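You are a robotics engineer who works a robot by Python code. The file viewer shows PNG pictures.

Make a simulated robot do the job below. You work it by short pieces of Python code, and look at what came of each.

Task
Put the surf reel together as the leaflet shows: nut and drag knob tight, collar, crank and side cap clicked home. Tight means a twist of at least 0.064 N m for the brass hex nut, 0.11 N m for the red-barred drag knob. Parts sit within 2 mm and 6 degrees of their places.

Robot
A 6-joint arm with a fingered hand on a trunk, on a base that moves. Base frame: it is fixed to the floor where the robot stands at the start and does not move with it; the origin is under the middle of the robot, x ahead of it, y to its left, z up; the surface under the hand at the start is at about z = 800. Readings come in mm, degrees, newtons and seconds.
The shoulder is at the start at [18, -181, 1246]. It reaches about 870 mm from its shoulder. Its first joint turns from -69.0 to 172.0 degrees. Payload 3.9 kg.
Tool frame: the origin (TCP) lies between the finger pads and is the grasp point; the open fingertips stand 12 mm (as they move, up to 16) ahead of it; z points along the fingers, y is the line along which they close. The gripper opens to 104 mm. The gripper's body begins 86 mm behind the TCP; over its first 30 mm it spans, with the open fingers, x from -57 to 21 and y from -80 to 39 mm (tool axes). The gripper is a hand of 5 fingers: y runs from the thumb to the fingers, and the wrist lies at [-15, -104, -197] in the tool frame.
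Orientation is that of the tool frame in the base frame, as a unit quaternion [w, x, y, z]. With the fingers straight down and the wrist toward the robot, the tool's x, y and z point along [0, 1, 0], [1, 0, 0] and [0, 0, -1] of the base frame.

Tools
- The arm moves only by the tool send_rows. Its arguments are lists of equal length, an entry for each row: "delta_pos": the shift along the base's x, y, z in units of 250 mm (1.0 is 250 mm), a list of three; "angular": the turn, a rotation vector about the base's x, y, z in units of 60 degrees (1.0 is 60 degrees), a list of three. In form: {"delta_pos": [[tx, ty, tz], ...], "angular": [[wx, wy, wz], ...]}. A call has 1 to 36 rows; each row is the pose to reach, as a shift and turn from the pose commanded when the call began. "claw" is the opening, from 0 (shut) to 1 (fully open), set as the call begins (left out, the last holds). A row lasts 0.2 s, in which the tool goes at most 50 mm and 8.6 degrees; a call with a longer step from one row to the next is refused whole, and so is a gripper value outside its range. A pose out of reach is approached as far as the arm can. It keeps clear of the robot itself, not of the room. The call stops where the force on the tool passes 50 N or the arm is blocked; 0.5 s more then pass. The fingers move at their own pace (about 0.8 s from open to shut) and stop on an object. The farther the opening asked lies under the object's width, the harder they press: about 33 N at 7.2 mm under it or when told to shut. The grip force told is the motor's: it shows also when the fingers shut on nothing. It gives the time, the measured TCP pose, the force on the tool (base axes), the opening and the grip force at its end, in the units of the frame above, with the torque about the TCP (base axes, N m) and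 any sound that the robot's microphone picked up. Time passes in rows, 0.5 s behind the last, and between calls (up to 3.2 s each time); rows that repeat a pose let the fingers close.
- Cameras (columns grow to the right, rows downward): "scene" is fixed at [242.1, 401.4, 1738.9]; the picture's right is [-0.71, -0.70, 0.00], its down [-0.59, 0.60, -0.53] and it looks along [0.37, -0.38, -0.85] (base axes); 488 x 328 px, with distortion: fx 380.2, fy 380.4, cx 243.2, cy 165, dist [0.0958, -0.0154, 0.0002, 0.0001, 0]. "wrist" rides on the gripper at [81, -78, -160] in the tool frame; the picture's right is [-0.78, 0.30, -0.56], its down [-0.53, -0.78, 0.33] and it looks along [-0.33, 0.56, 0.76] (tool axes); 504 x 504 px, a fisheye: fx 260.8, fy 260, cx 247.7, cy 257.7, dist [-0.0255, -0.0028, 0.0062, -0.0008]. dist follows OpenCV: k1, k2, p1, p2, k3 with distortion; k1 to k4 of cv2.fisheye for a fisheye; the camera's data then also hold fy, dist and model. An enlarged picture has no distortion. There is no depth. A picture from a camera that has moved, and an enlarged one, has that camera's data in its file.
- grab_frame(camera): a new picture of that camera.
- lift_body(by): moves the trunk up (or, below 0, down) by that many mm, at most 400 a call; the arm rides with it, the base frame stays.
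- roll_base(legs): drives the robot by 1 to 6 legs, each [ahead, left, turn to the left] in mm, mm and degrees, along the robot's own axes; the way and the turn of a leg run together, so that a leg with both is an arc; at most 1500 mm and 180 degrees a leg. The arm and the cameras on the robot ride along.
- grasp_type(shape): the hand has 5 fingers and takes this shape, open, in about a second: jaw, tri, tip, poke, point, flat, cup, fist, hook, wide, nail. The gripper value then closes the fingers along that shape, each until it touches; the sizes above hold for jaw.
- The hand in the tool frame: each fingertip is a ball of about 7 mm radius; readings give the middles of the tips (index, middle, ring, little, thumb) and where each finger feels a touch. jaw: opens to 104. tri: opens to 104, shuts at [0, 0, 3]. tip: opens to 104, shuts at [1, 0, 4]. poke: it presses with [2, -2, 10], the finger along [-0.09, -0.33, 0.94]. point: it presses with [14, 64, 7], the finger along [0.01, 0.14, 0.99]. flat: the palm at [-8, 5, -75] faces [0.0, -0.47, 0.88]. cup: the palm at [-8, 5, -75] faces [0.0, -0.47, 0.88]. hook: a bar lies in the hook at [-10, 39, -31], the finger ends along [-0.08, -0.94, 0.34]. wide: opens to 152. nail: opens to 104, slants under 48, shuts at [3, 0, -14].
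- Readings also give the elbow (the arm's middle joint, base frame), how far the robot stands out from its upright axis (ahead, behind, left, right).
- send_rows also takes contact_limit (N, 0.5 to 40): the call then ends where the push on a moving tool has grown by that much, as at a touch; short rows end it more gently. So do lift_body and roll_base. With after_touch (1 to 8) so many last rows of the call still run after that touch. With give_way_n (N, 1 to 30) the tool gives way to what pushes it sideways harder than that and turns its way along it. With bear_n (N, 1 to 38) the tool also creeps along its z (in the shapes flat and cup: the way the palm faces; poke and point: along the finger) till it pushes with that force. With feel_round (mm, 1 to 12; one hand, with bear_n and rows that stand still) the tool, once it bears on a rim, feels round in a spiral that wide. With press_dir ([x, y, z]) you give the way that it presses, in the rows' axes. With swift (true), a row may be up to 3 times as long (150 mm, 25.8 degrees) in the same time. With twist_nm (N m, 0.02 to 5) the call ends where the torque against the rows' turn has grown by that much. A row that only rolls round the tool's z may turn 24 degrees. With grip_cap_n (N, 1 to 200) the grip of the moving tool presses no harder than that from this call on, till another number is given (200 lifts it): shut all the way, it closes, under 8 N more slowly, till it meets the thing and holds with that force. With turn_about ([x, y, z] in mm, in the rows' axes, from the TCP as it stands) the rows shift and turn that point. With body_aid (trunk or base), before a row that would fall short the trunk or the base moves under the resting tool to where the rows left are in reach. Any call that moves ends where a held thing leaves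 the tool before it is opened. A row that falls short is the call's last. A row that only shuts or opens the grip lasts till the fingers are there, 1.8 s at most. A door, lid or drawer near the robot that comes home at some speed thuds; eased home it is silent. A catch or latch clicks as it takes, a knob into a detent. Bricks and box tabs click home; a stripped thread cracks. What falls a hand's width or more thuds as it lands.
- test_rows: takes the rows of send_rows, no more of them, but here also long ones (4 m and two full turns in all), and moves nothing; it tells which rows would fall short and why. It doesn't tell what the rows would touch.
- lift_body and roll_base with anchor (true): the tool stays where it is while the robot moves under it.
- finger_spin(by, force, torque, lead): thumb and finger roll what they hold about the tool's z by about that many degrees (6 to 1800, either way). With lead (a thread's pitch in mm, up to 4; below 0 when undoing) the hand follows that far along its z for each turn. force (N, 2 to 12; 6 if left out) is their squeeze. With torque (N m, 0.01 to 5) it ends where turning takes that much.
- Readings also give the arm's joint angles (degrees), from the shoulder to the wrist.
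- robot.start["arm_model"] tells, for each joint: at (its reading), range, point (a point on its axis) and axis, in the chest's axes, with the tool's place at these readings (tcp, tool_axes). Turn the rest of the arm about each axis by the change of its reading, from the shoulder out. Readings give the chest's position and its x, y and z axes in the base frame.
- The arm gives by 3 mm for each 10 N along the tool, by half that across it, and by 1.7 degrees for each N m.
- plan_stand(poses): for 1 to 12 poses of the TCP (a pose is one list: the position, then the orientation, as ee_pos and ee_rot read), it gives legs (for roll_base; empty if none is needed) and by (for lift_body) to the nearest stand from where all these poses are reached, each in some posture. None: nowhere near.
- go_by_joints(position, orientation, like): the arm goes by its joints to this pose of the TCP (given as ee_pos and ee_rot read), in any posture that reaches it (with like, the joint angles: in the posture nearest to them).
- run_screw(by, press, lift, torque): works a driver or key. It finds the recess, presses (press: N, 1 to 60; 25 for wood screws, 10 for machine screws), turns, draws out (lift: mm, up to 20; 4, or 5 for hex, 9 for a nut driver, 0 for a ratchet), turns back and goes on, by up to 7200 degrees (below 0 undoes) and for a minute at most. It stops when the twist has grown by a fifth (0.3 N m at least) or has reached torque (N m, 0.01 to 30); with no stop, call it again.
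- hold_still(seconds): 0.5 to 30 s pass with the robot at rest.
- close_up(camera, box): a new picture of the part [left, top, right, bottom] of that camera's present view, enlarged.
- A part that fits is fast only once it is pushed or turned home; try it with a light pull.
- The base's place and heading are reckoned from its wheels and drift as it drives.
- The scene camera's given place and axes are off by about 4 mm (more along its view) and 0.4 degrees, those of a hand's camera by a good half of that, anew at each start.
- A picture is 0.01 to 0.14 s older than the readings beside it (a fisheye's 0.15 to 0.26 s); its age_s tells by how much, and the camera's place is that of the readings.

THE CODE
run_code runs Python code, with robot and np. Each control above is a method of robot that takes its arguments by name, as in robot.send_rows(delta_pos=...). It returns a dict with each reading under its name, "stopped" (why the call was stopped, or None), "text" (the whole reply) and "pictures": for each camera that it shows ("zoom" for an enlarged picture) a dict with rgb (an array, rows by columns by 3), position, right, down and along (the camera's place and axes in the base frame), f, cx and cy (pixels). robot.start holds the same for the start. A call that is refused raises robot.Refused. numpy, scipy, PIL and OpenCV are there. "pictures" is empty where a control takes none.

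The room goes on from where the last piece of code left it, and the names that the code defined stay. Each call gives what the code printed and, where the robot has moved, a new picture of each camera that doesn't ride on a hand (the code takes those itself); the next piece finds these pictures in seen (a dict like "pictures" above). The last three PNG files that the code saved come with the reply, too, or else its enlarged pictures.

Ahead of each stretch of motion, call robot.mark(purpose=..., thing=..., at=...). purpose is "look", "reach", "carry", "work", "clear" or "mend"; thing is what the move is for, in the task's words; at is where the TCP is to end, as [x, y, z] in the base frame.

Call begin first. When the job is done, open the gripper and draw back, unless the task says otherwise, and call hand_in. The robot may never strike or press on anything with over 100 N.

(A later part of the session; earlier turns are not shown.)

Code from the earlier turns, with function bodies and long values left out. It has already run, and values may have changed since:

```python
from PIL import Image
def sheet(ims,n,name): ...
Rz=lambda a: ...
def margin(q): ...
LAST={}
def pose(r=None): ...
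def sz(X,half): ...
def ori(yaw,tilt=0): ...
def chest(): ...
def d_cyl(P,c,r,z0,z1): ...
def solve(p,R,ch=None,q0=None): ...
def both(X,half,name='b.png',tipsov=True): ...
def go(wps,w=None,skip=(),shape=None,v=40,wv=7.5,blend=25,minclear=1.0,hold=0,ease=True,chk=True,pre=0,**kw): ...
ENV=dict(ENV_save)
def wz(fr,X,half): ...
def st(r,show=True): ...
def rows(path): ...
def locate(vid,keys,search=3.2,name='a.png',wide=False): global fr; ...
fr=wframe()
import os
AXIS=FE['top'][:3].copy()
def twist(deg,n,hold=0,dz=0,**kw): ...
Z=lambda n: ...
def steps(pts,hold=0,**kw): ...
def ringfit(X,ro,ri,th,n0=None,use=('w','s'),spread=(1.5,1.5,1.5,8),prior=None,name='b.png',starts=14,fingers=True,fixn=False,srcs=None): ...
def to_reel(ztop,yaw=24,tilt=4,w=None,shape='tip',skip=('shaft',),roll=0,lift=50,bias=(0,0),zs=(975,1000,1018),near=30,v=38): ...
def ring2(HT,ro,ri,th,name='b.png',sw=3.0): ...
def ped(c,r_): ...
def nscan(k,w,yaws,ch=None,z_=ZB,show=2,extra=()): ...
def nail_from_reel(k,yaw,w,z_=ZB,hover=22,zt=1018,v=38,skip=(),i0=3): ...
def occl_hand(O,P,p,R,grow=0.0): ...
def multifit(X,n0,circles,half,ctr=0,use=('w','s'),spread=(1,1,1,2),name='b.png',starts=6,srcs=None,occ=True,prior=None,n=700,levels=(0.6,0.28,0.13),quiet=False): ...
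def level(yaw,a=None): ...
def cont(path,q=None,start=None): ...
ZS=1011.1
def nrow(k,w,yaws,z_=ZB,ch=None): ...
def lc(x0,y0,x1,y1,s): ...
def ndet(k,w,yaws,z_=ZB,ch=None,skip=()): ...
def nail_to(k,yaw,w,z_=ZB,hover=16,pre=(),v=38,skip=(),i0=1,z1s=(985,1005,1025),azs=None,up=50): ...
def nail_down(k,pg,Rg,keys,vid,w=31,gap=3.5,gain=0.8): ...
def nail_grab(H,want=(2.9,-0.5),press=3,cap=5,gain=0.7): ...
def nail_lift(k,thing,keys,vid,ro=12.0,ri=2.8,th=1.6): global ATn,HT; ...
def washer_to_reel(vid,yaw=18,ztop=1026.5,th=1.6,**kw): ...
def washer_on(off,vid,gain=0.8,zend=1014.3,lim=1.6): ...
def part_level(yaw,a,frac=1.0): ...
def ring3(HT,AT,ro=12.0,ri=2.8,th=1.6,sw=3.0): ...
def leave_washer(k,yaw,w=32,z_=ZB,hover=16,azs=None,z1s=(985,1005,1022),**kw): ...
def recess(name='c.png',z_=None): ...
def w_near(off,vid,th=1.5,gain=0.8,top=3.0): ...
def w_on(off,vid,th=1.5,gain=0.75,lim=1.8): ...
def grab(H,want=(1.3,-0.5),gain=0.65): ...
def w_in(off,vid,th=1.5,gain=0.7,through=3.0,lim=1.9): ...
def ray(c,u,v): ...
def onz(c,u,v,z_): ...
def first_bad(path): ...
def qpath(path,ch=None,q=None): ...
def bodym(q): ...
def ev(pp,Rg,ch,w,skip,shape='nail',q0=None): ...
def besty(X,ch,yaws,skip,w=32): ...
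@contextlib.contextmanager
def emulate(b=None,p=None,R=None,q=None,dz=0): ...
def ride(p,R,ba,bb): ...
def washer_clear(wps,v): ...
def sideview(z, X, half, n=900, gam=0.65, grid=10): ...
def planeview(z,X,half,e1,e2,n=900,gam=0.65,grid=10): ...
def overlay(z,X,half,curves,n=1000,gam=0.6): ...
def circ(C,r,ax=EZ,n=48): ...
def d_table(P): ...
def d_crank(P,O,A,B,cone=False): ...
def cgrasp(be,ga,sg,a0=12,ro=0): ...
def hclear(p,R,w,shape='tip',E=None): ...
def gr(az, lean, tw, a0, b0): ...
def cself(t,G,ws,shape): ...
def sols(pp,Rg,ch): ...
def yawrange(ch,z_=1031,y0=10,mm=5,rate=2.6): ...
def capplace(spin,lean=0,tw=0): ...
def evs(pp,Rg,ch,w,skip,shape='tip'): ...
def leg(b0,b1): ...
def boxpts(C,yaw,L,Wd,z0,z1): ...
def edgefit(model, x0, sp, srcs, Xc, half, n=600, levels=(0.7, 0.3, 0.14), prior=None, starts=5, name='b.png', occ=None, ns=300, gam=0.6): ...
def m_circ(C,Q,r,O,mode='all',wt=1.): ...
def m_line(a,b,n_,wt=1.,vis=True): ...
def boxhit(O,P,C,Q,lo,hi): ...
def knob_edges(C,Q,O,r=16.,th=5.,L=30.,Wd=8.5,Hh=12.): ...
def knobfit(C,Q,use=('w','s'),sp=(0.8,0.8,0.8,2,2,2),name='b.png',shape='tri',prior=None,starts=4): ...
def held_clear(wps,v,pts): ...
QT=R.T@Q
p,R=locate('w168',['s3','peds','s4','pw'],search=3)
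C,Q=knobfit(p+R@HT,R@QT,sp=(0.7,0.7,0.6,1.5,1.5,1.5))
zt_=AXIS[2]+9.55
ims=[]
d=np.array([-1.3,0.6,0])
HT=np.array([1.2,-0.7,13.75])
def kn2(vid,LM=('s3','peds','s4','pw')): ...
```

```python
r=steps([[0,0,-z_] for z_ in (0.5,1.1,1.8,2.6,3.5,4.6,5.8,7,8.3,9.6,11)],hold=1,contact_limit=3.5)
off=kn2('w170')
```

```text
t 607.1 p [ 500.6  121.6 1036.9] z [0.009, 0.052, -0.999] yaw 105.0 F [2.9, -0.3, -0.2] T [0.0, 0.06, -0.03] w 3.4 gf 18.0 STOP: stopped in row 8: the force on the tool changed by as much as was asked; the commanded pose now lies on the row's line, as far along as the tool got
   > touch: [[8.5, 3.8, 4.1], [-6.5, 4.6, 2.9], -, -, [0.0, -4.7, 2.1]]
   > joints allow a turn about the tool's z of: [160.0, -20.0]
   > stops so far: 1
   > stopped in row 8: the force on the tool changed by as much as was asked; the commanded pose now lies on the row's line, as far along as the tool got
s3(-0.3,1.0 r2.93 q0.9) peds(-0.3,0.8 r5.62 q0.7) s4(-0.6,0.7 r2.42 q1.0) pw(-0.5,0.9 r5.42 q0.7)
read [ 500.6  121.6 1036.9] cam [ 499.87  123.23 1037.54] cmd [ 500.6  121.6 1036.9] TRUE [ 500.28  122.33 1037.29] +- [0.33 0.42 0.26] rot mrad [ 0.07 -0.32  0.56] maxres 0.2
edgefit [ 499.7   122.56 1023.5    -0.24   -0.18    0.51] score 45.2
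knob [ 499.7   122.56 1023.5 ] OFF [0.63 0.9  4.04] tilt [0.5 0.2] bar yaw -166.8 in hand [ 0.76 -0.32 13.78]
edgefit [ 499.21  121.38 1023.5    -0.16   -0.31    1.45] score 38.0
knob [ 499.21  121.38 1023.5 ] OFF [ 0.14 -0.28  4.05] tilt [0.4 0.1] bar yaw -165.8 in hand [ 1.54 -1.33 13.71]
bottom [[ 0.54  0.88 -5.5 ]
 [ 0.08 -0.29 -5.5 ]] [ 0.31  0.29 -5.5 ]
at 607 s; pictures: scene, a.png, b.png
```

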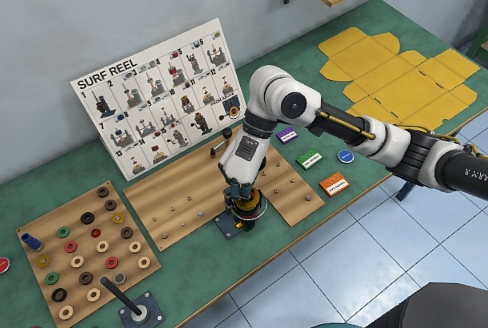

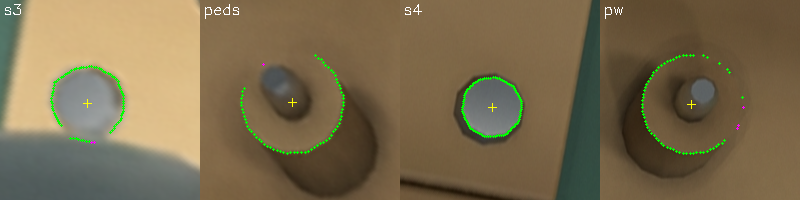

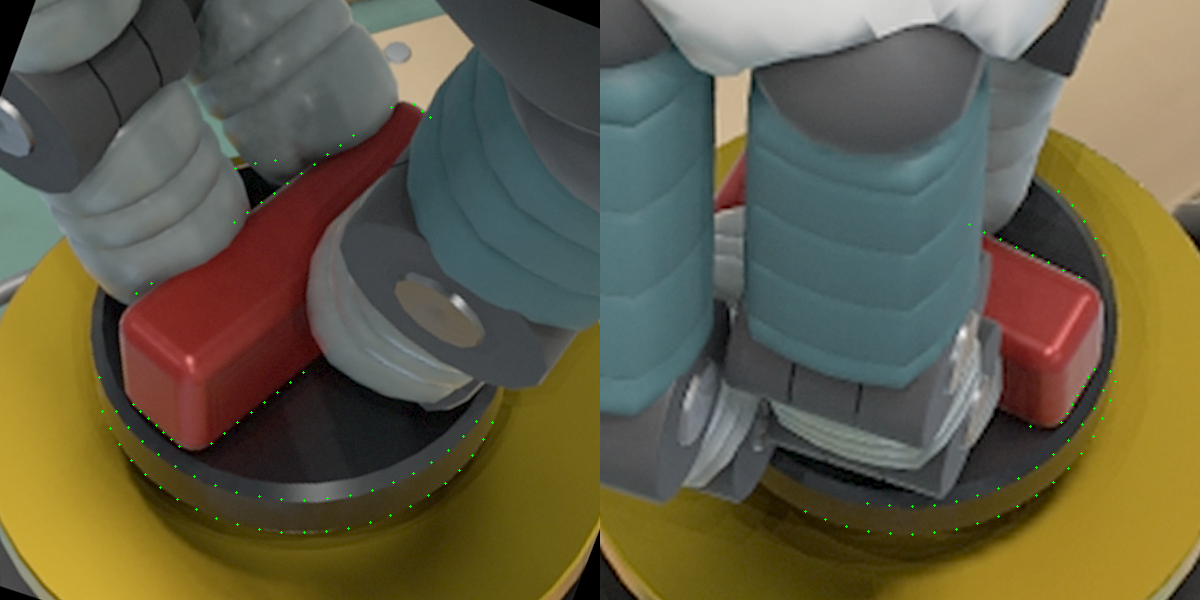

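```python
r=steps([[0.3,0,0],[0.5,0,0],[0.5,0,0],[0.5,0,0]],bear_n=3,press_dir=[0,0,-1])
off=kn2('w171')
```

```text
t 608.0 p [ 500.6  121.8 1036.6] z [0.009, 0.058, -0.998] yaw 105.0 F [1.5, -0.4, 2.6] T [-0.01, 0.03, 0.0] w 3.6 gf 18.3  
   > mean force: [2.81, -0.04, 3.01]
   > touch: [[8.5, 3.8, 4.1], [-6.3, 4.2, 3.3], -, -, [-0.3, -4.7, 2.3]]
   > joints allow a turn about the tool's z of: [160.0, -20.0]
   > stops so far: 1
s3(-1.0,0.8 r2.89 q1.0) peds(-1.1,0.7 r5.62 q0.7) s4(-1.4,0.4 r2.42 q1.0) pw(-1.2,0.6 r5.44 q0.7)
read [ 500.6  121.8 1036.6] cam [ 499.8   123.5  1037.28] cmd [ 500.6  121.8 1036.6] TRUE [ 500.88  122.76 1036.85] +- [0.35 0.43 0.27] rot mrad [ 0.3  -0.88  0.52] maxres 0.19
edgefit [ 499.69  122.64 1023.07    0.23   -0.71    0.56] score 47.1
knob [ 499.69  122.64 1023.07] OFF [0.63 0.99 3.61] tilt [-0.1 -0.4] bar yaw -166.7 in hand [ 1.47 -0.5  13.75]
edgefit [ 499.37  121.2  1023.06    0.24   -0.56    1.05] score 37.7
knob [ 499.37  121.2  1023.06] OFF [ 0.3  -0.46  3.61] tilt [ 0.  -0.4] bar yaw -166.2 in hand [ 2.15 -1.81 13.67]
bottom [[ 0.64  1.05 -5.94]
 [ 0.29 -0.4  -5.94]] [ 0.47  0.32 -5.94]
at 608 s; pictures: scene, a.png, b.png
```

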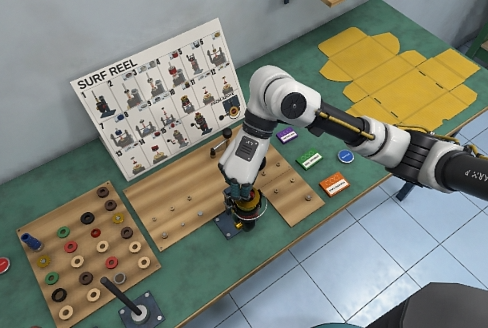

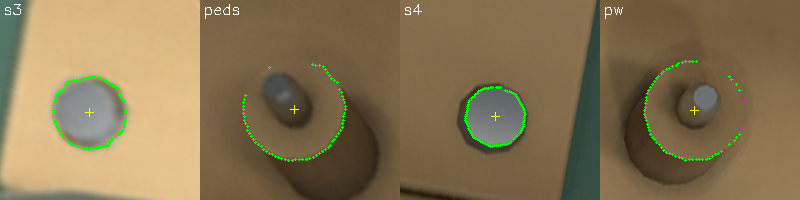

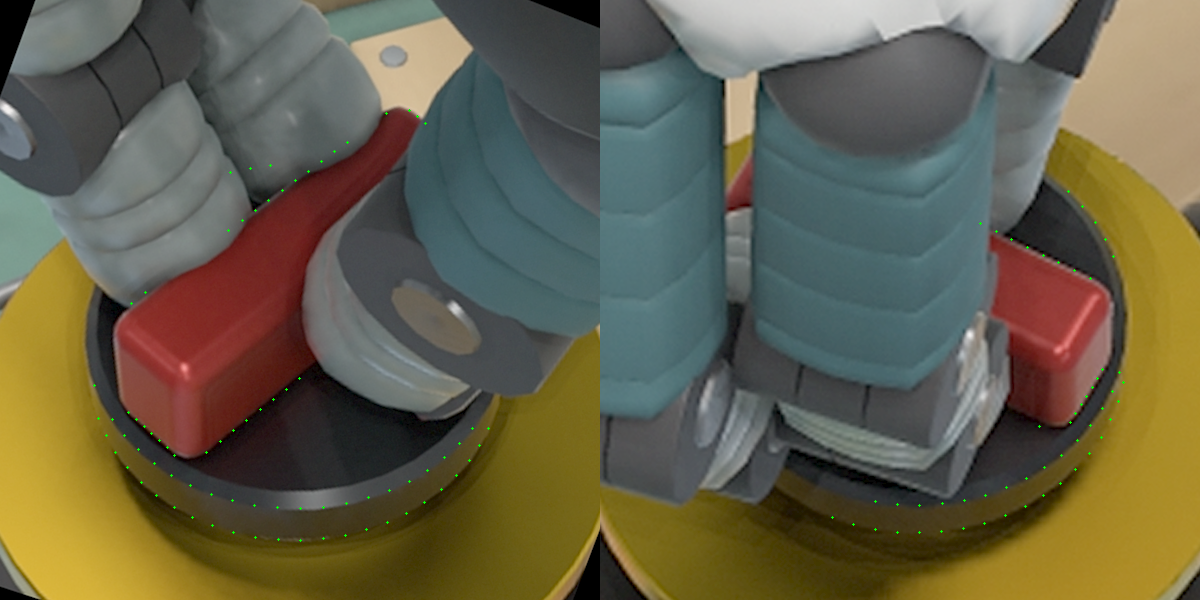

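```python
robot.mark(purpose='work',thing='drag knob',at=[499,122,1033])
p,R=pose(); ang=-130; path=[(np.r_[AXIS[:2],0]+Rz(ang*t)@(p-np.r_[AXIS[:2],0]),Rz(ang*t)@R) for t in np.linspace(1/16,1,16)]
print(robot.test_rows(**rows(path))['text'][:100]); print([round(bodym(q_)) for q_ in qpath(path)])
r=twist(ang,16,hold=2,bear_n=3,press_dir=[0,0,-1],twist_nm=0.1)
off=kn2('w172',LM=('s3','peds','pr','pedb','s4','pw'))
```

```text
every row is in reach
fingertips at the last pose, as now bent (base frame): [[509.0, 122.0, 1031.0]
[51, 52, 53, 50, 46, 42, 37, 32, 27, 22, 18, 13, 9, 6, 3, 2]
t 611.8 p [ 497.5  120.4 1036.1] z [0.033, -0.045, -0.998] yaw -25.3 F [1.3, 2.8, 3.6] T [0.06, -0.03, 0.03] w 3.4 gf 18.0  
   > mean force: [1.3, 1.55, 3.6]
   > touch: [[10.0, 4.6, 4.8], [-8.8, 3.9, 2.4], -, -, [1.5, -4.7, 4.1]]
   > joints allow a turn about the tool's z of: [10.0, -140.0]
   > stops so far: 1
s3(0.4,-2.0 r2.56 q0.9) peds(-0.3,-2.4 r5.62 q0.9) pr(-0.2,-2.0 r8.20 q1.0) pedb(-0.1,-2.3 r4.94 q0.8) s4(-14.9,-15.2 r21.35 q0.0 REJ) pw(-1.6,-1.0 r5.23 q0.1 REJ)
read [ 497.5  120.4 1036.1] cam [ 497.58  118.55 1036.75] cmd [ 497.5  120.4 1036.1] TRUE [ 497.9   120.31 1036.54] +- [0.45 0.44 0.59] rot mrad [ 0.23 -0.65  2.42] maxres 0.34
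edgefit [ 498.79  122.01 1022.74    0.04    0.86    1.25] score 50.9
knob [ 498.79  122.01 1022.74] OFF [-0.28  0.36  3.29] tilt [ 0.5 -0.1] bar yaw 63.8 in hand [ 2.29 -0.61 13.73]
edgefit [ 498.    120.79 1022.75   -0.11   -0.07    0.99] score 9.7
knob [ 498.    120.79 1022.75] OFF [-1.07 -0.87  3.29] tilt [-0.5  0. ] bar yaw 63.5 in hand [ 0.84 -0.81 13.75]
bottom [[-0.36  0.38 -6.26]
 [-0.99 -0.87 -6.26]] [-0.67 -0.25 -6.26]
at 612 s; pictures: scene, a.png, b.png
```

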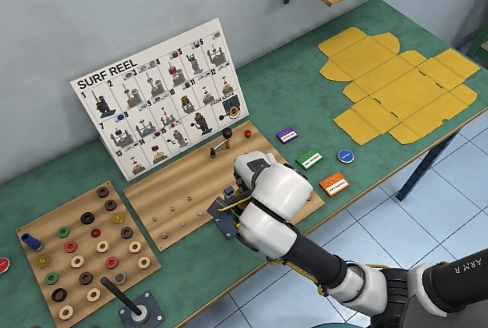

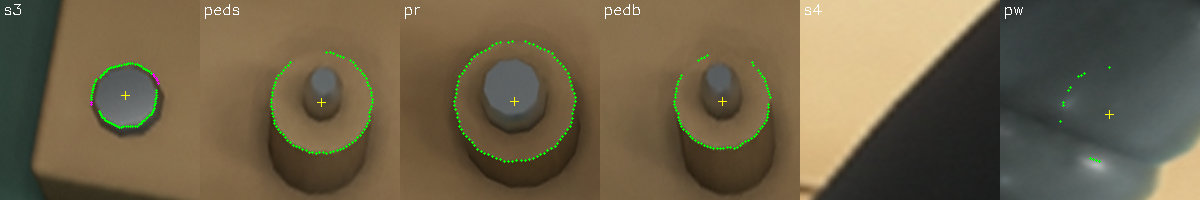

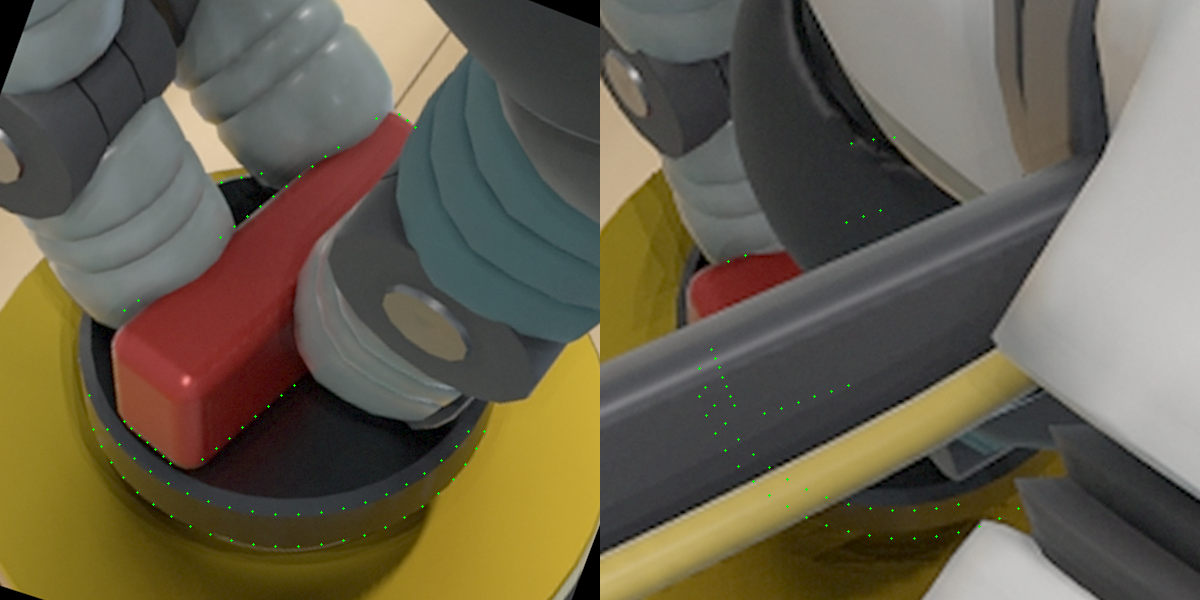

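```python
r=steps([[0,0,1.2],[0,0,2.4]],hold=3); print(r['mean force'],r['touch'])
ch=chest()
for yw in (10,25,40,60,80,95):
    Rr=ori(yw,0); o=[]
    for a in range(0,360,45):
        X=np.r_[AXIS[:2]+15.5*np.array([np.cos(np.radians(a)),np.sin(np.radians(a))]),1034]-Rr@np.array([1,41,0]); q,e=solve(X,Rr,ch,q0=np.array([10,30,120,30,-90,0.])); o.append(np.r_[q,margin(q).min(),bodym(q),e])
    o=np.array(o); print(yw,o[:,:6].mean(0).round(),'span',np.ptp(o[:,:6],axis=0).round(),'m',o[:,6].min().round(),'body',o[:,7].min().round(),o[:,8].max().round(1))
```

```text
t 613.1 p [ 497.6  120.2 1036.3] z [0.03, -0.043, -0.999] yaw -25.1 F [-0.5, 3.0, 0.3] T [0.03, 0.03, 0.0] w 3.4 gf 18.0  
   > mean force: [-0.05, 3.05, 0.0]
   > touch: [[9.6, 3.6, 4.0], [-8.5, 4.2, 3.2], -, -, [0.9, -5.0, 2.1]]
   > joints allow a turn about the tool's z of: [10.0, -140.0]
   > stops so far: 1
[-0.05, 3.05, 0.0] [[9.6, 3.6, 4.0], [-8.5, 4.2, 3.2], None, None, [0.9, -5.0, 2.1]]
10 [   5.    4.  131.   -9. -101.   17.] span [ 5. 11.  6. 10.  1.  8.] m 10.0 body 4.0 0.2
25 [  0.  20. 134.  13. -96.  18.] span [ 7. 15.  6. 10.  6. 11.] m 7.0 body 15.0 0.1
40 [ -5.  40. 134.  34. -83.  18.] span [11. 19.  6.  8. 15. 12.] m 7.0 body 32.0 0.2
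60 [ -7.  58. 128.  57. -67.   3.] span [15. 22.  6.  7. 22. 11.] m 13.0 body 49.0 0.2
80 [  2.  56. 119.  76. -74. -25.] span [11. 15.  7.  9. 15.  5.] m 22.0 body 56.0 0.1
95 [ 12.  50. 110.  82. -88. -43.] span [ 8. 10.  8.  7.  9.  4.] m 23.0 body 54.0 0.0
at 613 s; pictures: scene
```

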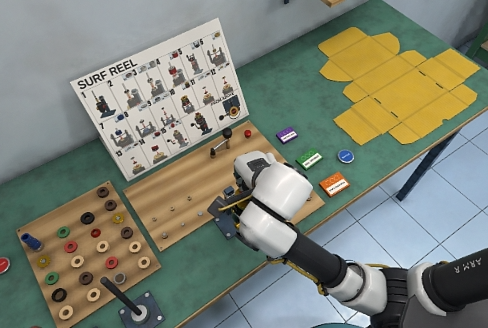

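```python
r=steps([[0,0.4,0.8],[0,0.7,1.6]],hold=3); print(r['mean force'],r['touch'])
```

```text
t 614.2 p [ 498.8  118.6 1036.6] z [0.03, -0.043, -0.999] yaw -25.1 F [-2.1, 1.1, -6.6] T [0.02, 0.04, 0.03] w 4.3 gf 18.5  
   > mean force: [-1.44, 0.72, -5.18]
   > touch: [[8.0, 3.7, 4.6], [-8.6, 3.2, 2.8], -, -, [1.6, -5.0, 2.5]]
   > joints allow a turn about the tool's z of: [0.0, -140.0]
   > stops so far: 1
[-1.44, 0.72, -5.18] [[8.0, 3.7, 4.6], [-8.6, 3.2, 2.8], None, None, [1.6, -5.0, 2.5]]
at 614 s; pictures: scene
```

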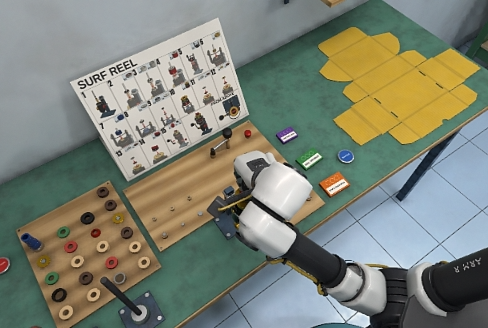

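```python
ENV['knob_on']=lambda P:np.minimum(d_cyl(P,AXIS,17,1010,1023),d_cyl(P,AXIS,16.2,1010,1035.3))
p,R=pose(); Rr=ori(25,0); a0=315
u=lambda a:np.array([np.cos(np.radians(a)),np.sin(np.radians(a)),0])
pc=np.r_[AXIS[:2],1036]+15.5*u(a0)-Rr@np.array([1,41,0])
wps=[(p+[0,0,12],R,6),(pc+[0,0,20],Rr)]
r=go(wps,w=60,pre=1,v=14,shape='tri',skip=('knob_on',),minclear=0); assert not r['stopped']
r=st(robot.grasp_type(shape='tip')); print(r['fingertips'])
p,R=locate('w173',['s3','peds','pr','pedb','s4','pw'],search=3.5)
def kn3(yaw,z_,use=('w','s'),sp=(0.3,0.3,0.9,0.3,0.3,4)):
    C,Q=knobfit(np.r_[AXIS[:2],z_],Rz(yaw),use=use,sp=sp,prior=lambda x:8*np.sum((x[:2]-AXIS[:2])**2),starts=5); return C,np.degrees(np.arctan2(Q[1,0],Q[0,0]))
C,by=kn3(63.8,1022.6)
```

```text
rows 10 clear [(14.1, 'spool_on', 'thumb', 0), (26.4, 'shaft', 'fing0', 8), (34.5, 'rotor_on', 'thumb', 0), (79.3, 'stack', 'thumb', 0)] jmargin 8.8 ikerr 0.1 dq 10
t 619.2 p [ 472.9   93.8 1056.9] z [-0.001, 0.003, -1.0] yaw 24.7 F [-0.2, 0.4, 0.4] T [0.0, -0.03, 0.02] w 61.3 gf 0.0  
   > joints allow a turn about the tool's z of: [70.0, -100.0]
   > stops so far: 1
   err [-0.39  1.34  0.9 ] [ 0.16  0.04 -0.25]
t 620.1 p [ 473.    93.9 1057. ] z [0.003, 0.001, -1.0] yaw 24.7 F [0.8, 0.6, -0.1] T [0.04, 0.02, -0.03] w 93.9 gf 0.0  
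   > stops so far: 1
[[1.2, 54.5, 3.2], [-8.5, -2.6, -44.8], [-25.0, -7.0, -56.0], [-36.1, -7.5, -62.0], [0.0, -59.7, 2.4]]
s3(1.3,-0.8 r2.89 q1.0) peds(1.5,-1.1 r5.64 q0.8) pr(1.2,-0.7 r8.24 q0.8) pedb(1.5,-0.8 r4.92 q0.7) s4(0.4,-1.7 r2.46 q0.9) pw(3.3,3.6 r5.85 q0.1 REJ)
read [ 473.    93.9 1057. ] cam [ 473.27   93.41 1057.94] cmd [ 471.99   94.96 1059.5 ] TRUE [ 473.1    94.3  1056.84] +- [0.37 0.48 0.29] rot mrad [0.27 0.67 1.5 ] maxres 0.08
edgefit [ 499.05  121.88 1023.66   -0.28   -0.12   -2.8 ] score 140.5
knob [ 499.05  121.88 1023.66] OFF [-0.02  0.23  4.21] tilt [-0.1  0.3] bar yaw 61.0 in hand [14.07 35.02 33.32]
at 622 s; pictures: scene, a.png, b.png
```

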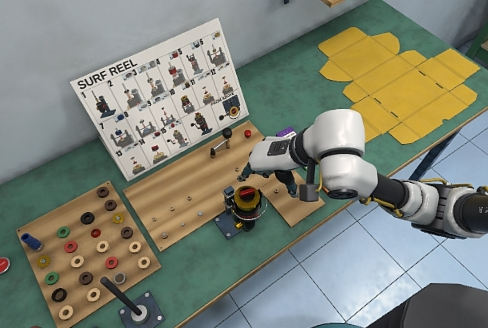

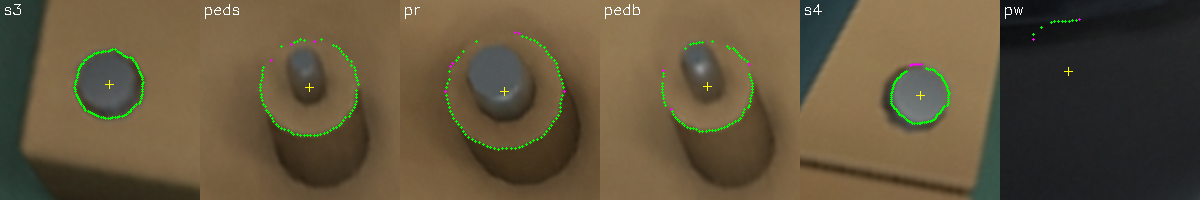

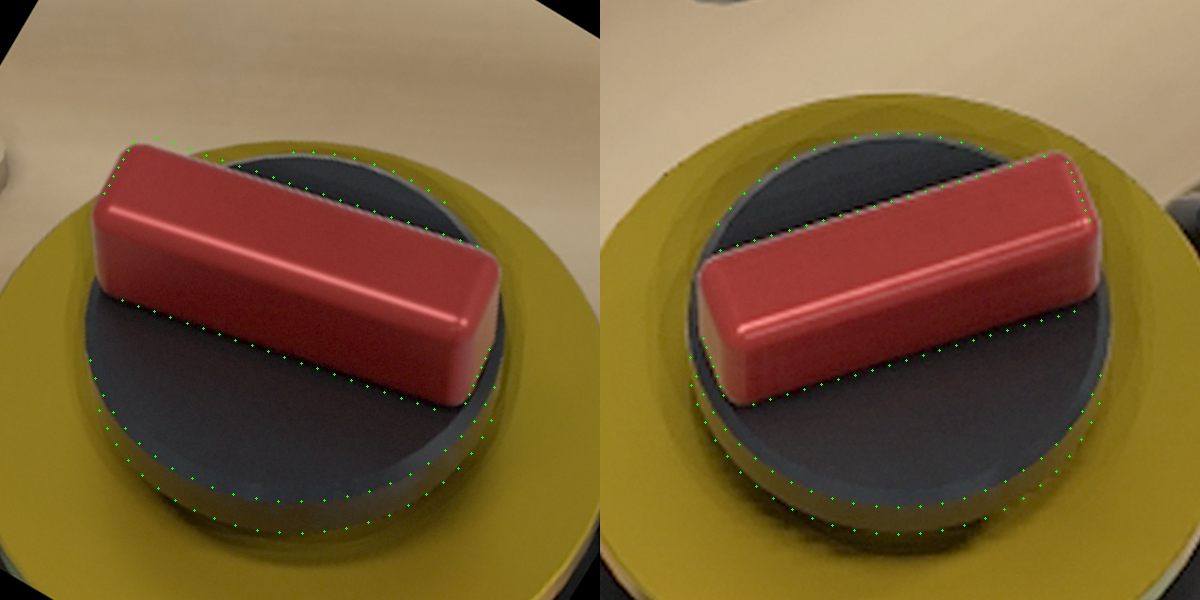

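```python
ENV.pop('knob_on',None)
FT=np.array([1.0,40.0,4.0]); RHO=15.5; a0=322
pc=np.r_[AXIS[:2],1023.4+9.3]+RHO*u(a0)-Rr@FT
r=go([(pc+[0,0,10],Rr,4),(pc,Rr)],w=68,v=7,pre=1,shape='tip',hold=3,contact_limit=3,minclear=0); print(r['fingertips'][0],r['fingertips'][4])
p,R=locate('w174',['s3','peds','pr','pedb','s4'],search=3.5); B_=p+R@np.array(r['fingertips'][0]); print(B_-AXIS,np.hypot(*(B_-AXIS)[:2]),B_[2])
both(np.r_[AXIS[:2],1030],30,tipsov=True)
```

```text
rows 8 clear [(12.5, 'shaft', 'fing0', 4), (15.3, 'spool_on', 'fing0', 4), (39.4, 'rotor_on', 'fing0', 4), (80.4, 'stack', 'fing0', 4)] jmargin 8.8 ikerr 0.1 dq 3
t 626.2 p [ 473.3   94.1 1036.7] z [0.002, 0.003, -1.0] yaw 25.3 F [-0.2, -0.6, 0.6] T [0.01, -0.01, 0.02] w 67.9 gf 0.1  
   > mean force: [0.01, 0.28, -0.44]
   > joints allow a turn about the tool's z of: [80.0, -100.0]
   > stops so far: 1
   err [-2.15 -0.2   0.  ] [ 0.19 -0.12  0.32]
[-0.1, 40.8, 4.3] [0.1, -42.2, 3.9]
s3(0.8,0.2 r2.89 q1.0) peds(0.8,-0.0 r5.62 q0.8) pr(0.7,0.3 r8.23 q0.8) pedb(0.9,0.1 r4.93 q0.7) s4(-0.2,-0.3 r2.45 q0.9)
read [ 473.3   94.1 1036.7] cam [ 474.8    93.39 1038.07] cmd [ 474.34   94.96 1039.36] TRUE [ 474.85   93.51 1037.33] +- [0.35 0.47 0.28] rot mrad [-0.98 -0.23  1.23] maxres 0.11
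[ 12.69 -10.73  13.73] 16.623775733001676 1033.1863730027223
at 626 s; pictures: scene, a.png, b.png
```

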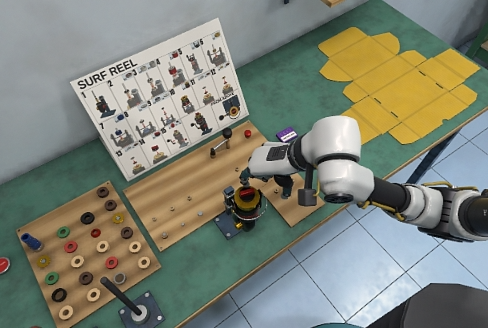

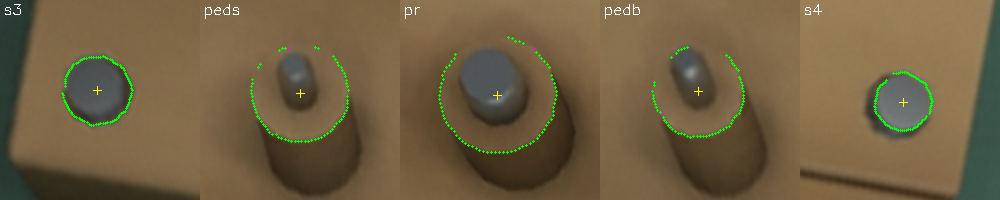

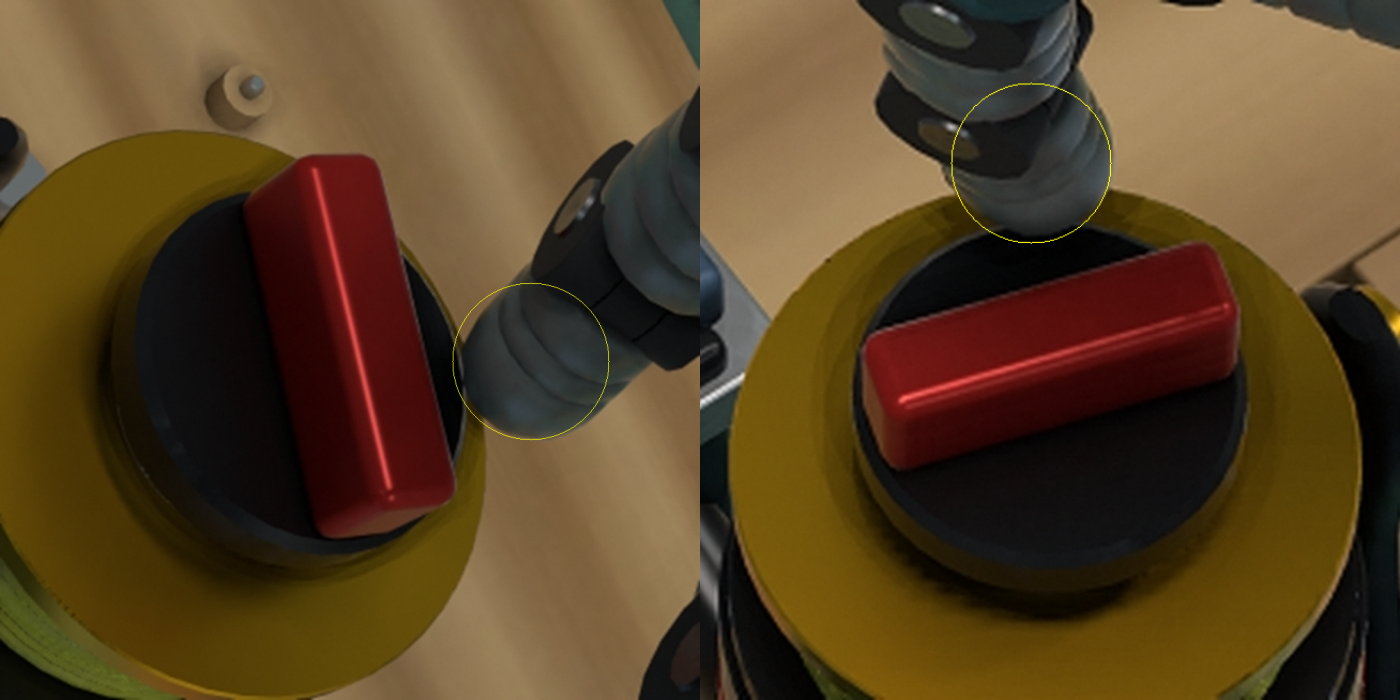

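```python
def circle(deg,n,pitch,dz0=0,rho=15.7,FT=np.array([0.3,40.8,4.2]),**kw):
    p,R=pose(); B=p+R@FT; e=B-AXIS; a0=np.degrees(np.arctan2(e[1],e[0])); r0=np.hypot(*e[:2]); pts=[]
    for i in range(1,n+1):
        k=min(1,i/4); a=a0-deg*i/n; pts.append(np.r_[AXIS[:2],B[2]-dz0*k-pitch*deg*i/n/360]+(r0+(rho-r0)*k)*u(a)-B)
    t=robot.test_rows(delta_pos=[(x/250).tolist() for x in pts],angular=[[0,0,0]]*n)['text']; assert 'every row' in t,t
    return steps(pts,**kw),a0
r,a0=circle(648,36,1.2,dz0=0.7,contact_limit=3)
def state(vid,z_):
    p,R=locate(vid,['s3','peds','pr','pedb','s4'],search=3.5); B=p+R@np.array(LAST['fingertips'][0]); e=B-AXIS; a=np.degrees(np.arctan2(e[1],e[0])); print('ball az',round(a),'rho',np.hypot(*e[:2]).round(1),'z',B[2].round(1))
    return kn3(a-47,z_,sp=(0.3,0.3,1.0,0.3,0.3,9))
C,by=state('w175',1021)
```

```text
t 633.9 p [ 475.2  113.3 1036.4] z [-0.003, -0.001, -1.0] yaw 25.3 F [-1.0, 1.3, 0.2] T [0.02, -0.04, 0.04] w 69.2 gf 0.0  
   > touch: [[-4.7, 39.9, 4.4], -, -, -, -]
   > joints allow a turn about the tool's z of: [50.0, -100.0]
   > stops so far: 1
s3(1.5,0.5 r2.90 q1.0) peds(1.5,0.3 r5.60 q0.7) pr(1.4,0.6 r8.22 q0.8) pedb(1.6,0.6 r4.91 q0.7) s4(0.5,0.4 r2.48 q0.8)
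read [ 475.2  113.3 1036.4] cam [ 475.84  114.36 1035.99] cmd [ 475.08  113.74 1036.5 ] TRUE [ 475.24  113.92 1035.72] +- [0.36 0.46 0.29] rot mrad [-0.74  1.03  1.4 ] maxres 0.1
ball az 38 rho 18.4 z 1031.5
edgefit [ 499.32  121.31 1021.2    -0.21    0.46    9.11] score 175.2
knob [ 499.32  121.31 1021.2 ] OFF [ 0.25 -0.35  1.74] tilt [0.4 0.2] bar yaw 0.5 in hand [-3.69 24.96 14.44]
at 634 s; pictures: scene, a.png, b.png
```

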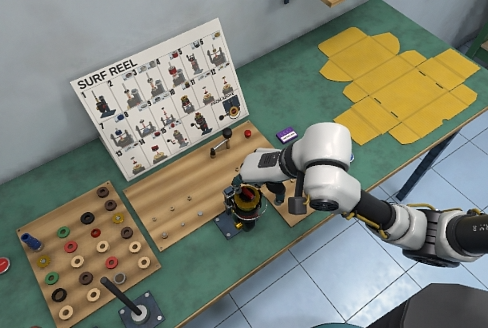

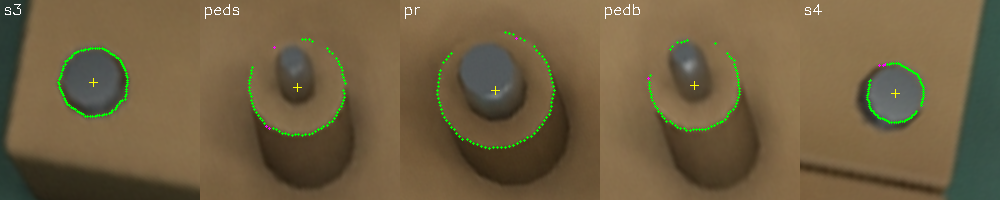

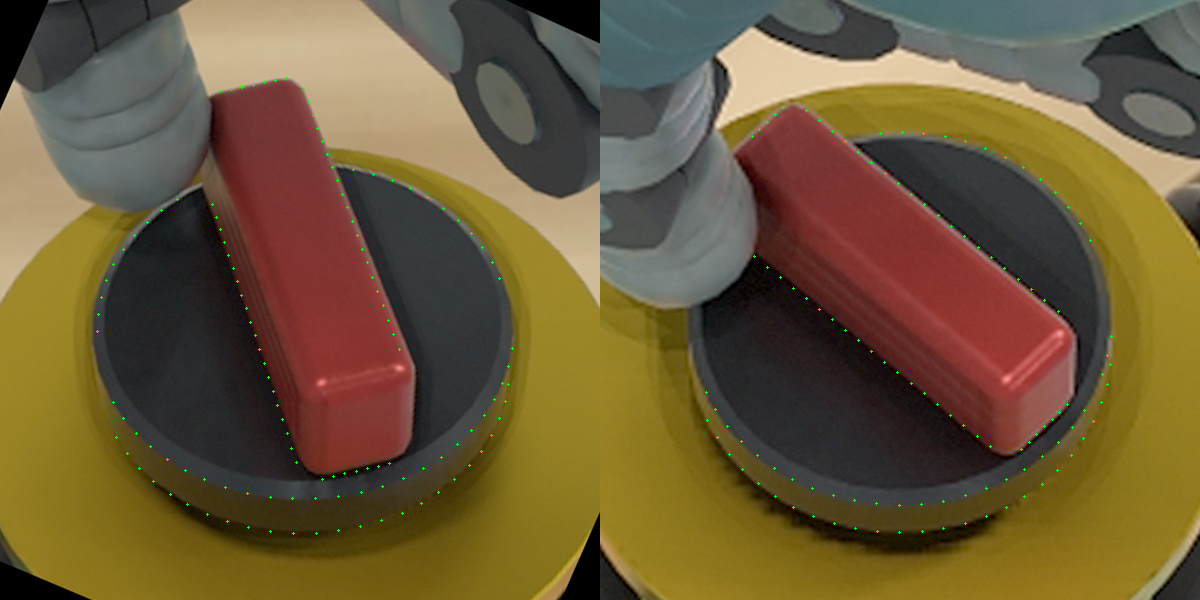

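```python
r,a0=circle(648,36,1.5,dz0=0.9,rho=14.8,contact_limit=3)
C,by=state('w176',1018.8)
```

```text
t 641.0 p [ 447.2   95.3 1033. ] z [-0.003, 0.002, -1.0] yaw 24.9 F [0.6, 0.5, 1.0] T [0.02, -0.03, 0.0] w 67.5 gf 0.0 STOP: stopped in row 33: the force on the tool changed by as much as was asked; the commanded pose now lies on the row's line, as far along as the tool got
   > touch: [[4.6, 43.9, 11.9], -, -, -, -]
   > joints allow a turn about the tool's z of: [30.0, -100.0]
   > stops so far: 1
   > stopped in row 33: the force on the tool changed by as much as was asked; the commanded pose now lies on the row's line, as far along as the tool got
s3(-1.0,1.0 r2.90 q1.0) peds(-1.1,1.1 r5.61 q0.7) pr(-1.2,1.2 r8.22 q0.8) pedb(-1.2,1.2 r4.89 q0.6) s4(-3.8,-2.4 r2.18 q0.3 REJ)
read [ 447.2   95.3 1033. ] cam [ 446.87   96.42 1031.89] cmd [ 447.2   95.3 1033. ] TRUE [ 447.4    95.39 1032.39] +- [0.54 0.48 0.6 ] rot mrad [-0.32 -0.19 -0.79] maxres 0.12
ball az -154 rho 17.9 z 1028.3
edgefit [ 498.92  121.81 1020.73   -0.18    0.17   -2.87] score 130.5
knob [ 498.92  121.81 1020.73] OFF [-0.15  0.15  1.28] tilt [0.2 0.2] bar yaw 156.1 in hand [ 2.04 57.85 11.7 ]
at 641 s; pictures: scene, a.png, b.png
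```

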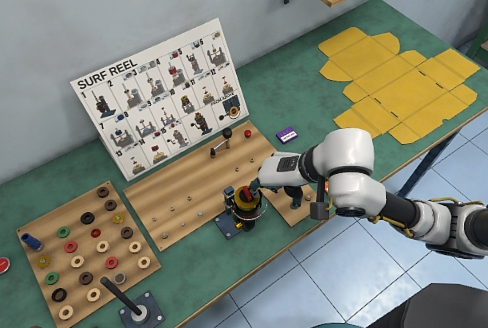

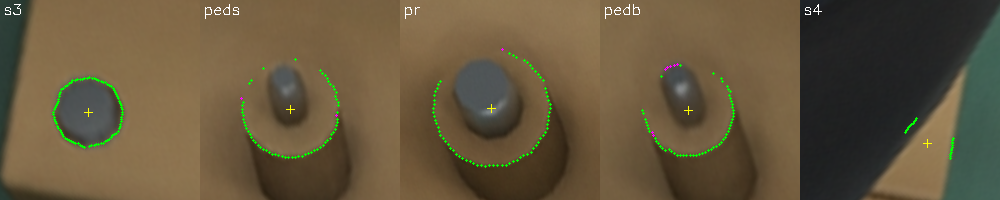

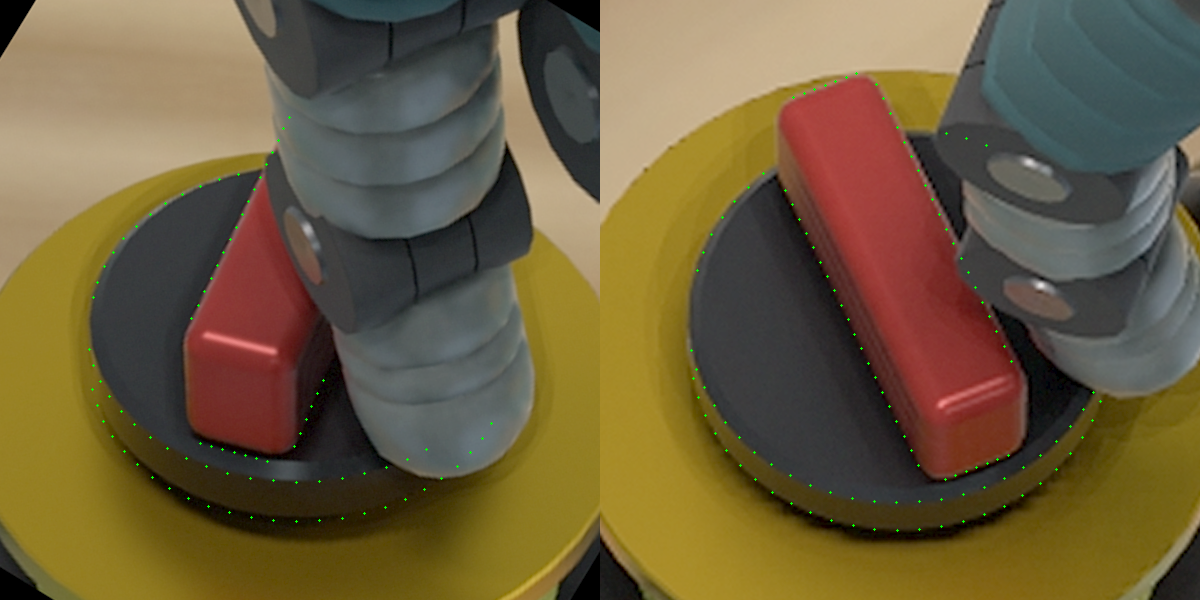

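```python
print(LAST['time'],LAST['shape'],LAST['gripper_width'],pose()[0])
r,a0=circle(648,36,0.85,dz0=-1.3,rho=15.0,contact_limit=3)
C,by=state('w177',1019.0)
```

```text
641.0 tip 67.5 [ 447.4    95.39 1032.39]
t 643.4 p [ 463.   118.9 1032.8] z [-0.002, 0.004, -1.0] yaw 25.2 F [-1.6, 0.5, 0.3] T [0.02, 0.01, 0.08] w 69.3 gf 0.2 STOP: stopped in row 9: the force on the tool changed by as much as was asked; the commanded pose now lies on the row's line, as far along as the tool got
   > touch: [[-5.6, 44.1, 2.6], -, -, -, -]
   > joints allow a turn about the tool's z of: [40.0, -100.0]
   > stops so far: 1
   > stopped in row 9: the force on the tool changed by as much as was asked; the commanded pose now lies on the row's line, as far along as the tool got
s3(0.5,-0.5 r2.89 q1.0) peds(0.3,-0.6 r5.61 q0.8) pr(0.3,-0.4 r8.22 q0.8) pedb(0.3,-0.5 r4.88 q0.7) s4(-0.5,-0.2 r2.43 q0.9)
read [ 463.   118.9 1032.8] cam [ 464.16  119.66 1033.22] cmd [ 463.   118.9 1032.8] TRUE [ 464.05  119.77 1033.18] +- [0.35 0.46 0.29] rot mrad [-0.22 -0.33  2.04] maxres 0.1
ball az 77 rho 17.0 z 1028.6
edgefit [ 499.16  121.7  1019.95   -0.28    0.08    6.8 ] score 107.9
knob [ 499.16  121.7  1019.95] OFF [0.09 0.05 0.49] tilt [0.1 0.3] bar yaw 37.2 in hand [-13.25  32.6   13.16]
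at 643 s; pictures: scene, a.png, b.png
```

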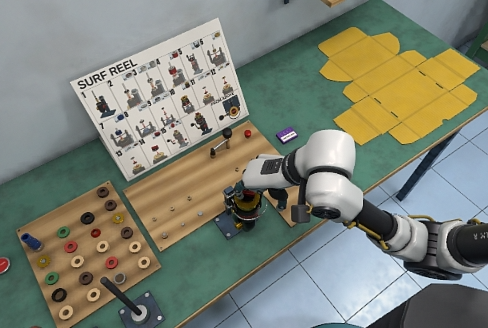

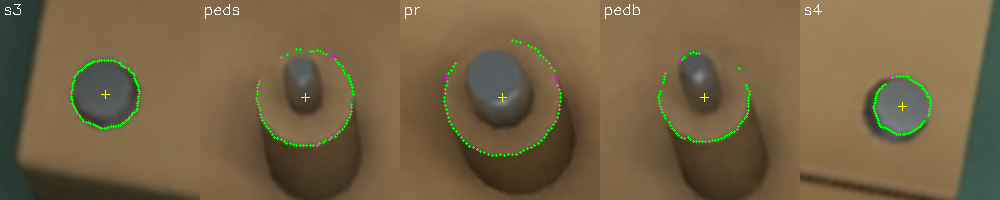

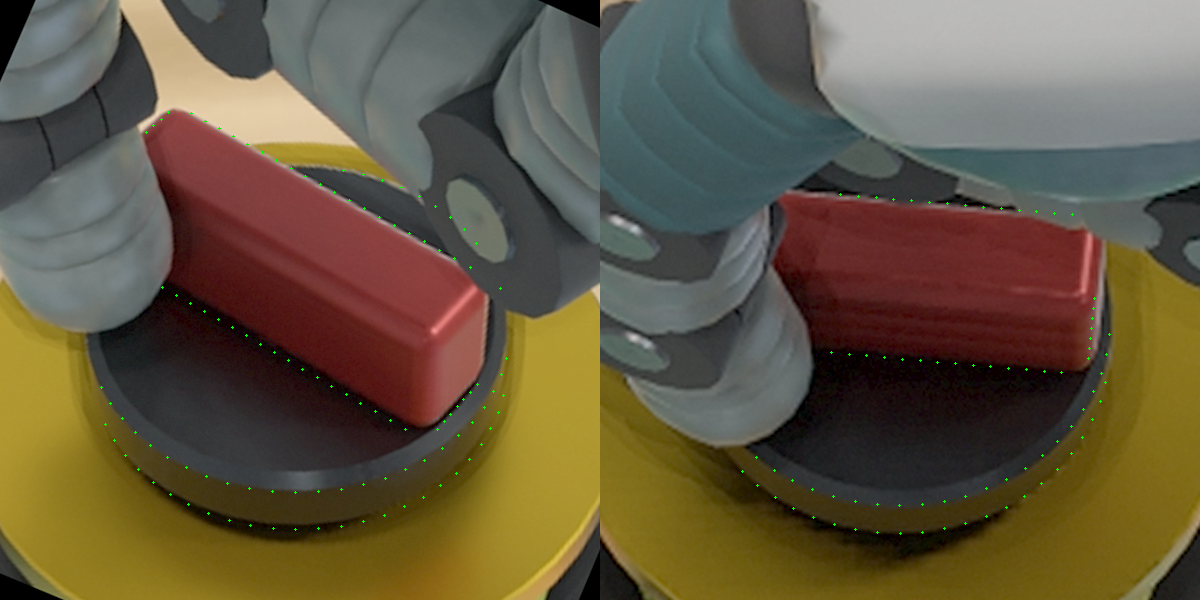

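```python
r,a0=circle(648,36,0.85,dz0=-0.3,rho=15.0,contact_limit=5.5)
C,by=state('w178',1018.8)
```

```text
t 644.6 p [ 468.9  118.1 1033.4] z [-0.006, 0.009, -1.0] yaw 25.8 F [-2.6, 3.1, 0.4] T [0.01, 0.05, 0.19] w 70.1 gf 0.0 STOP: stopped in row 4: the force on the tool changed by as much as was asked; the commanded pose now lies on the row's line, as far along as the tool got
   > touch: [[-5.8, 42.2, 4.7], -, -, -, -]
   > joints allow a turn about the tool's z of: [40.0, -100.0]
   > stops so far: 1
   > stopped in row 4: the force on the tool changed by as much as was asked; the commanded pose now lies on the row's line, as far along as the tool got
s3(0.0,1.1 r2.90 q1.0) peds(0.2,0.8 r5.61 q0.7) pr(-0.0,1.2 r8.25 q0.8) pedb(0.2,1.0 r4.89 q0.7) s4(-0.7,-0.3 r2.44 q0.9)
read [ 468.9  118.1 1033.4] cam [ 468.76  119.89 1035.07] cmd [ 468.9  118.1 1033.4] TRUE [ 469.76  119.09 1033.62] +- [0.36 0.46 0.29] rot mrad [ 0.04 -0.44  0.81] maxres 0.1
ball az 64 rho 17.0 z 1028.9
edgefit [ 499.26  121.55 1019.73   -0.71   -0.24    9.29] score 147.1
knob [ 499.26  121.55 1019.73] OFF [ 0.19 -0.11  0.28] tilt [-0.3  0.7] bar yaw 26.6 in hand [-10.82  27.61  13.79]
at 645 s; pictures: scene, a.png, b.png
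```

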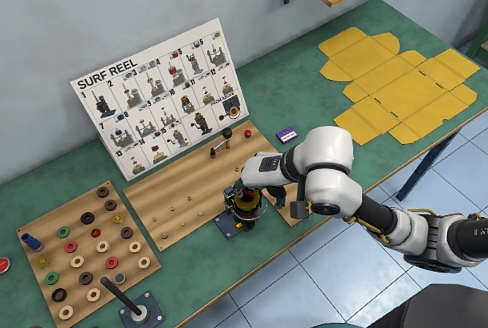

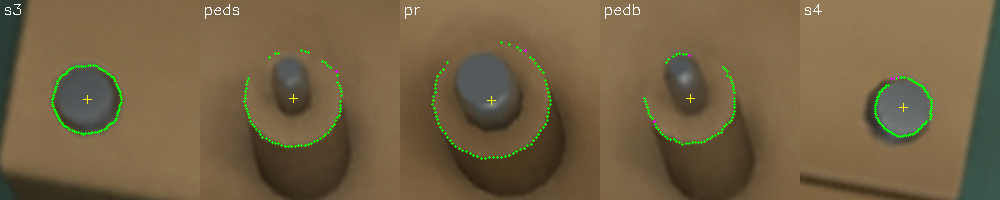

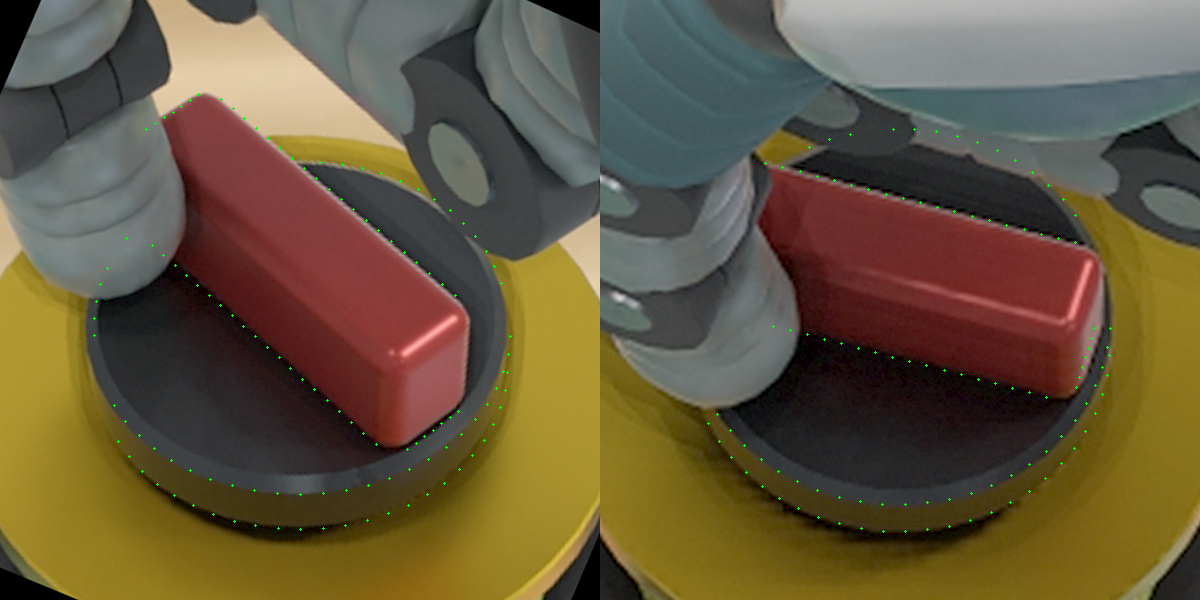

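```python
p,R=pose(); FT=np.array([0.3,40.8,4.2]); Rr=ori(by,0); A0=np.r_[AXIS[:2],0]
pe=A0+[0,0,1029.3]-Rr@np.array([0.5,-0.8,0])
w1=A0+[0,0,1029.2]+20*u(66)-Rr@FT; w2=A0+[0,0,1028]+31*u(48)-Rr@FT
r=go([(w1,Rr,2),(w2,Rr,5),(pe,Rr)],v=7,shape='tip',hold=3,minclear=0,ease=False)
p,R=locate('w179',['s3','peds','pr','pedb','s4'],search=3.5)
C,by=kn3(by,1019.7); print(p-pe,r['fingertips'][0],r['fingertips'][4])
```

```text
rows 8 clear [(11.0, 'spool_on', 'fing0', 2), (13.4, 'shaft', 'fing0', 0), (28.4, 'rotor_on', 'thumb', 4), (75.2, 'stack', 'thumb', 4)] jmargin 13.5 ikerr 0.1 dq 3
t 646.2 p [ 502.   120.4 1028.1] z [-0.005, -0.008, -1.0] yaw 26.0 F [-0.1, -0.1, 0.0] T [0.01, -0.02, 0.0] w 71.2 gf 0.0  
   > mean force: [-0.12, 0.18, 0.08]
   > joints allow a turn about the tool's z of: [90.0, -90.0]
   > stops so far: 1
   err [ 1.99 -1.17 -1.2 ] [-0.49  0.3  -0.6 ]
s3(1.6,1.0 r2.90 q1.0) peds(1.8,0.5 r5.64 q0.8) pr(1.6,1.0 r8.27 q0.9) pedb(1.9,0.8 r4.91 q0.7) s4(0.4,-0.7 r2.46 q0.8)
read [ 502.   120.4 1028.1] cam [ 502.18  120.87 1030.19] cmd [ 499.15  120.57 1029.08] TRUE [ 502.14  120.52 1028.45] +- [0.34 0.43 0.26] rot mrad [-0.69  0.46  1.26] maxres 0.08
edgefit [ 499.15  121.7  1020.01   -0.42    0.03   -0.69] score 179.4
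knob [ 499.15  121.7  1020.01] OFF [0.09 0.04 0.55] tilt [0.  0.4] bar yaw 25.9 in hand [ 2.4  -2.11  8.45]
[ 2.13 -1.05 -0.85] [0.0, 40.8, 4.7] [0.1, -42.2, 3.9]
at 646 s; pictures: scene, a.png, b.png
```

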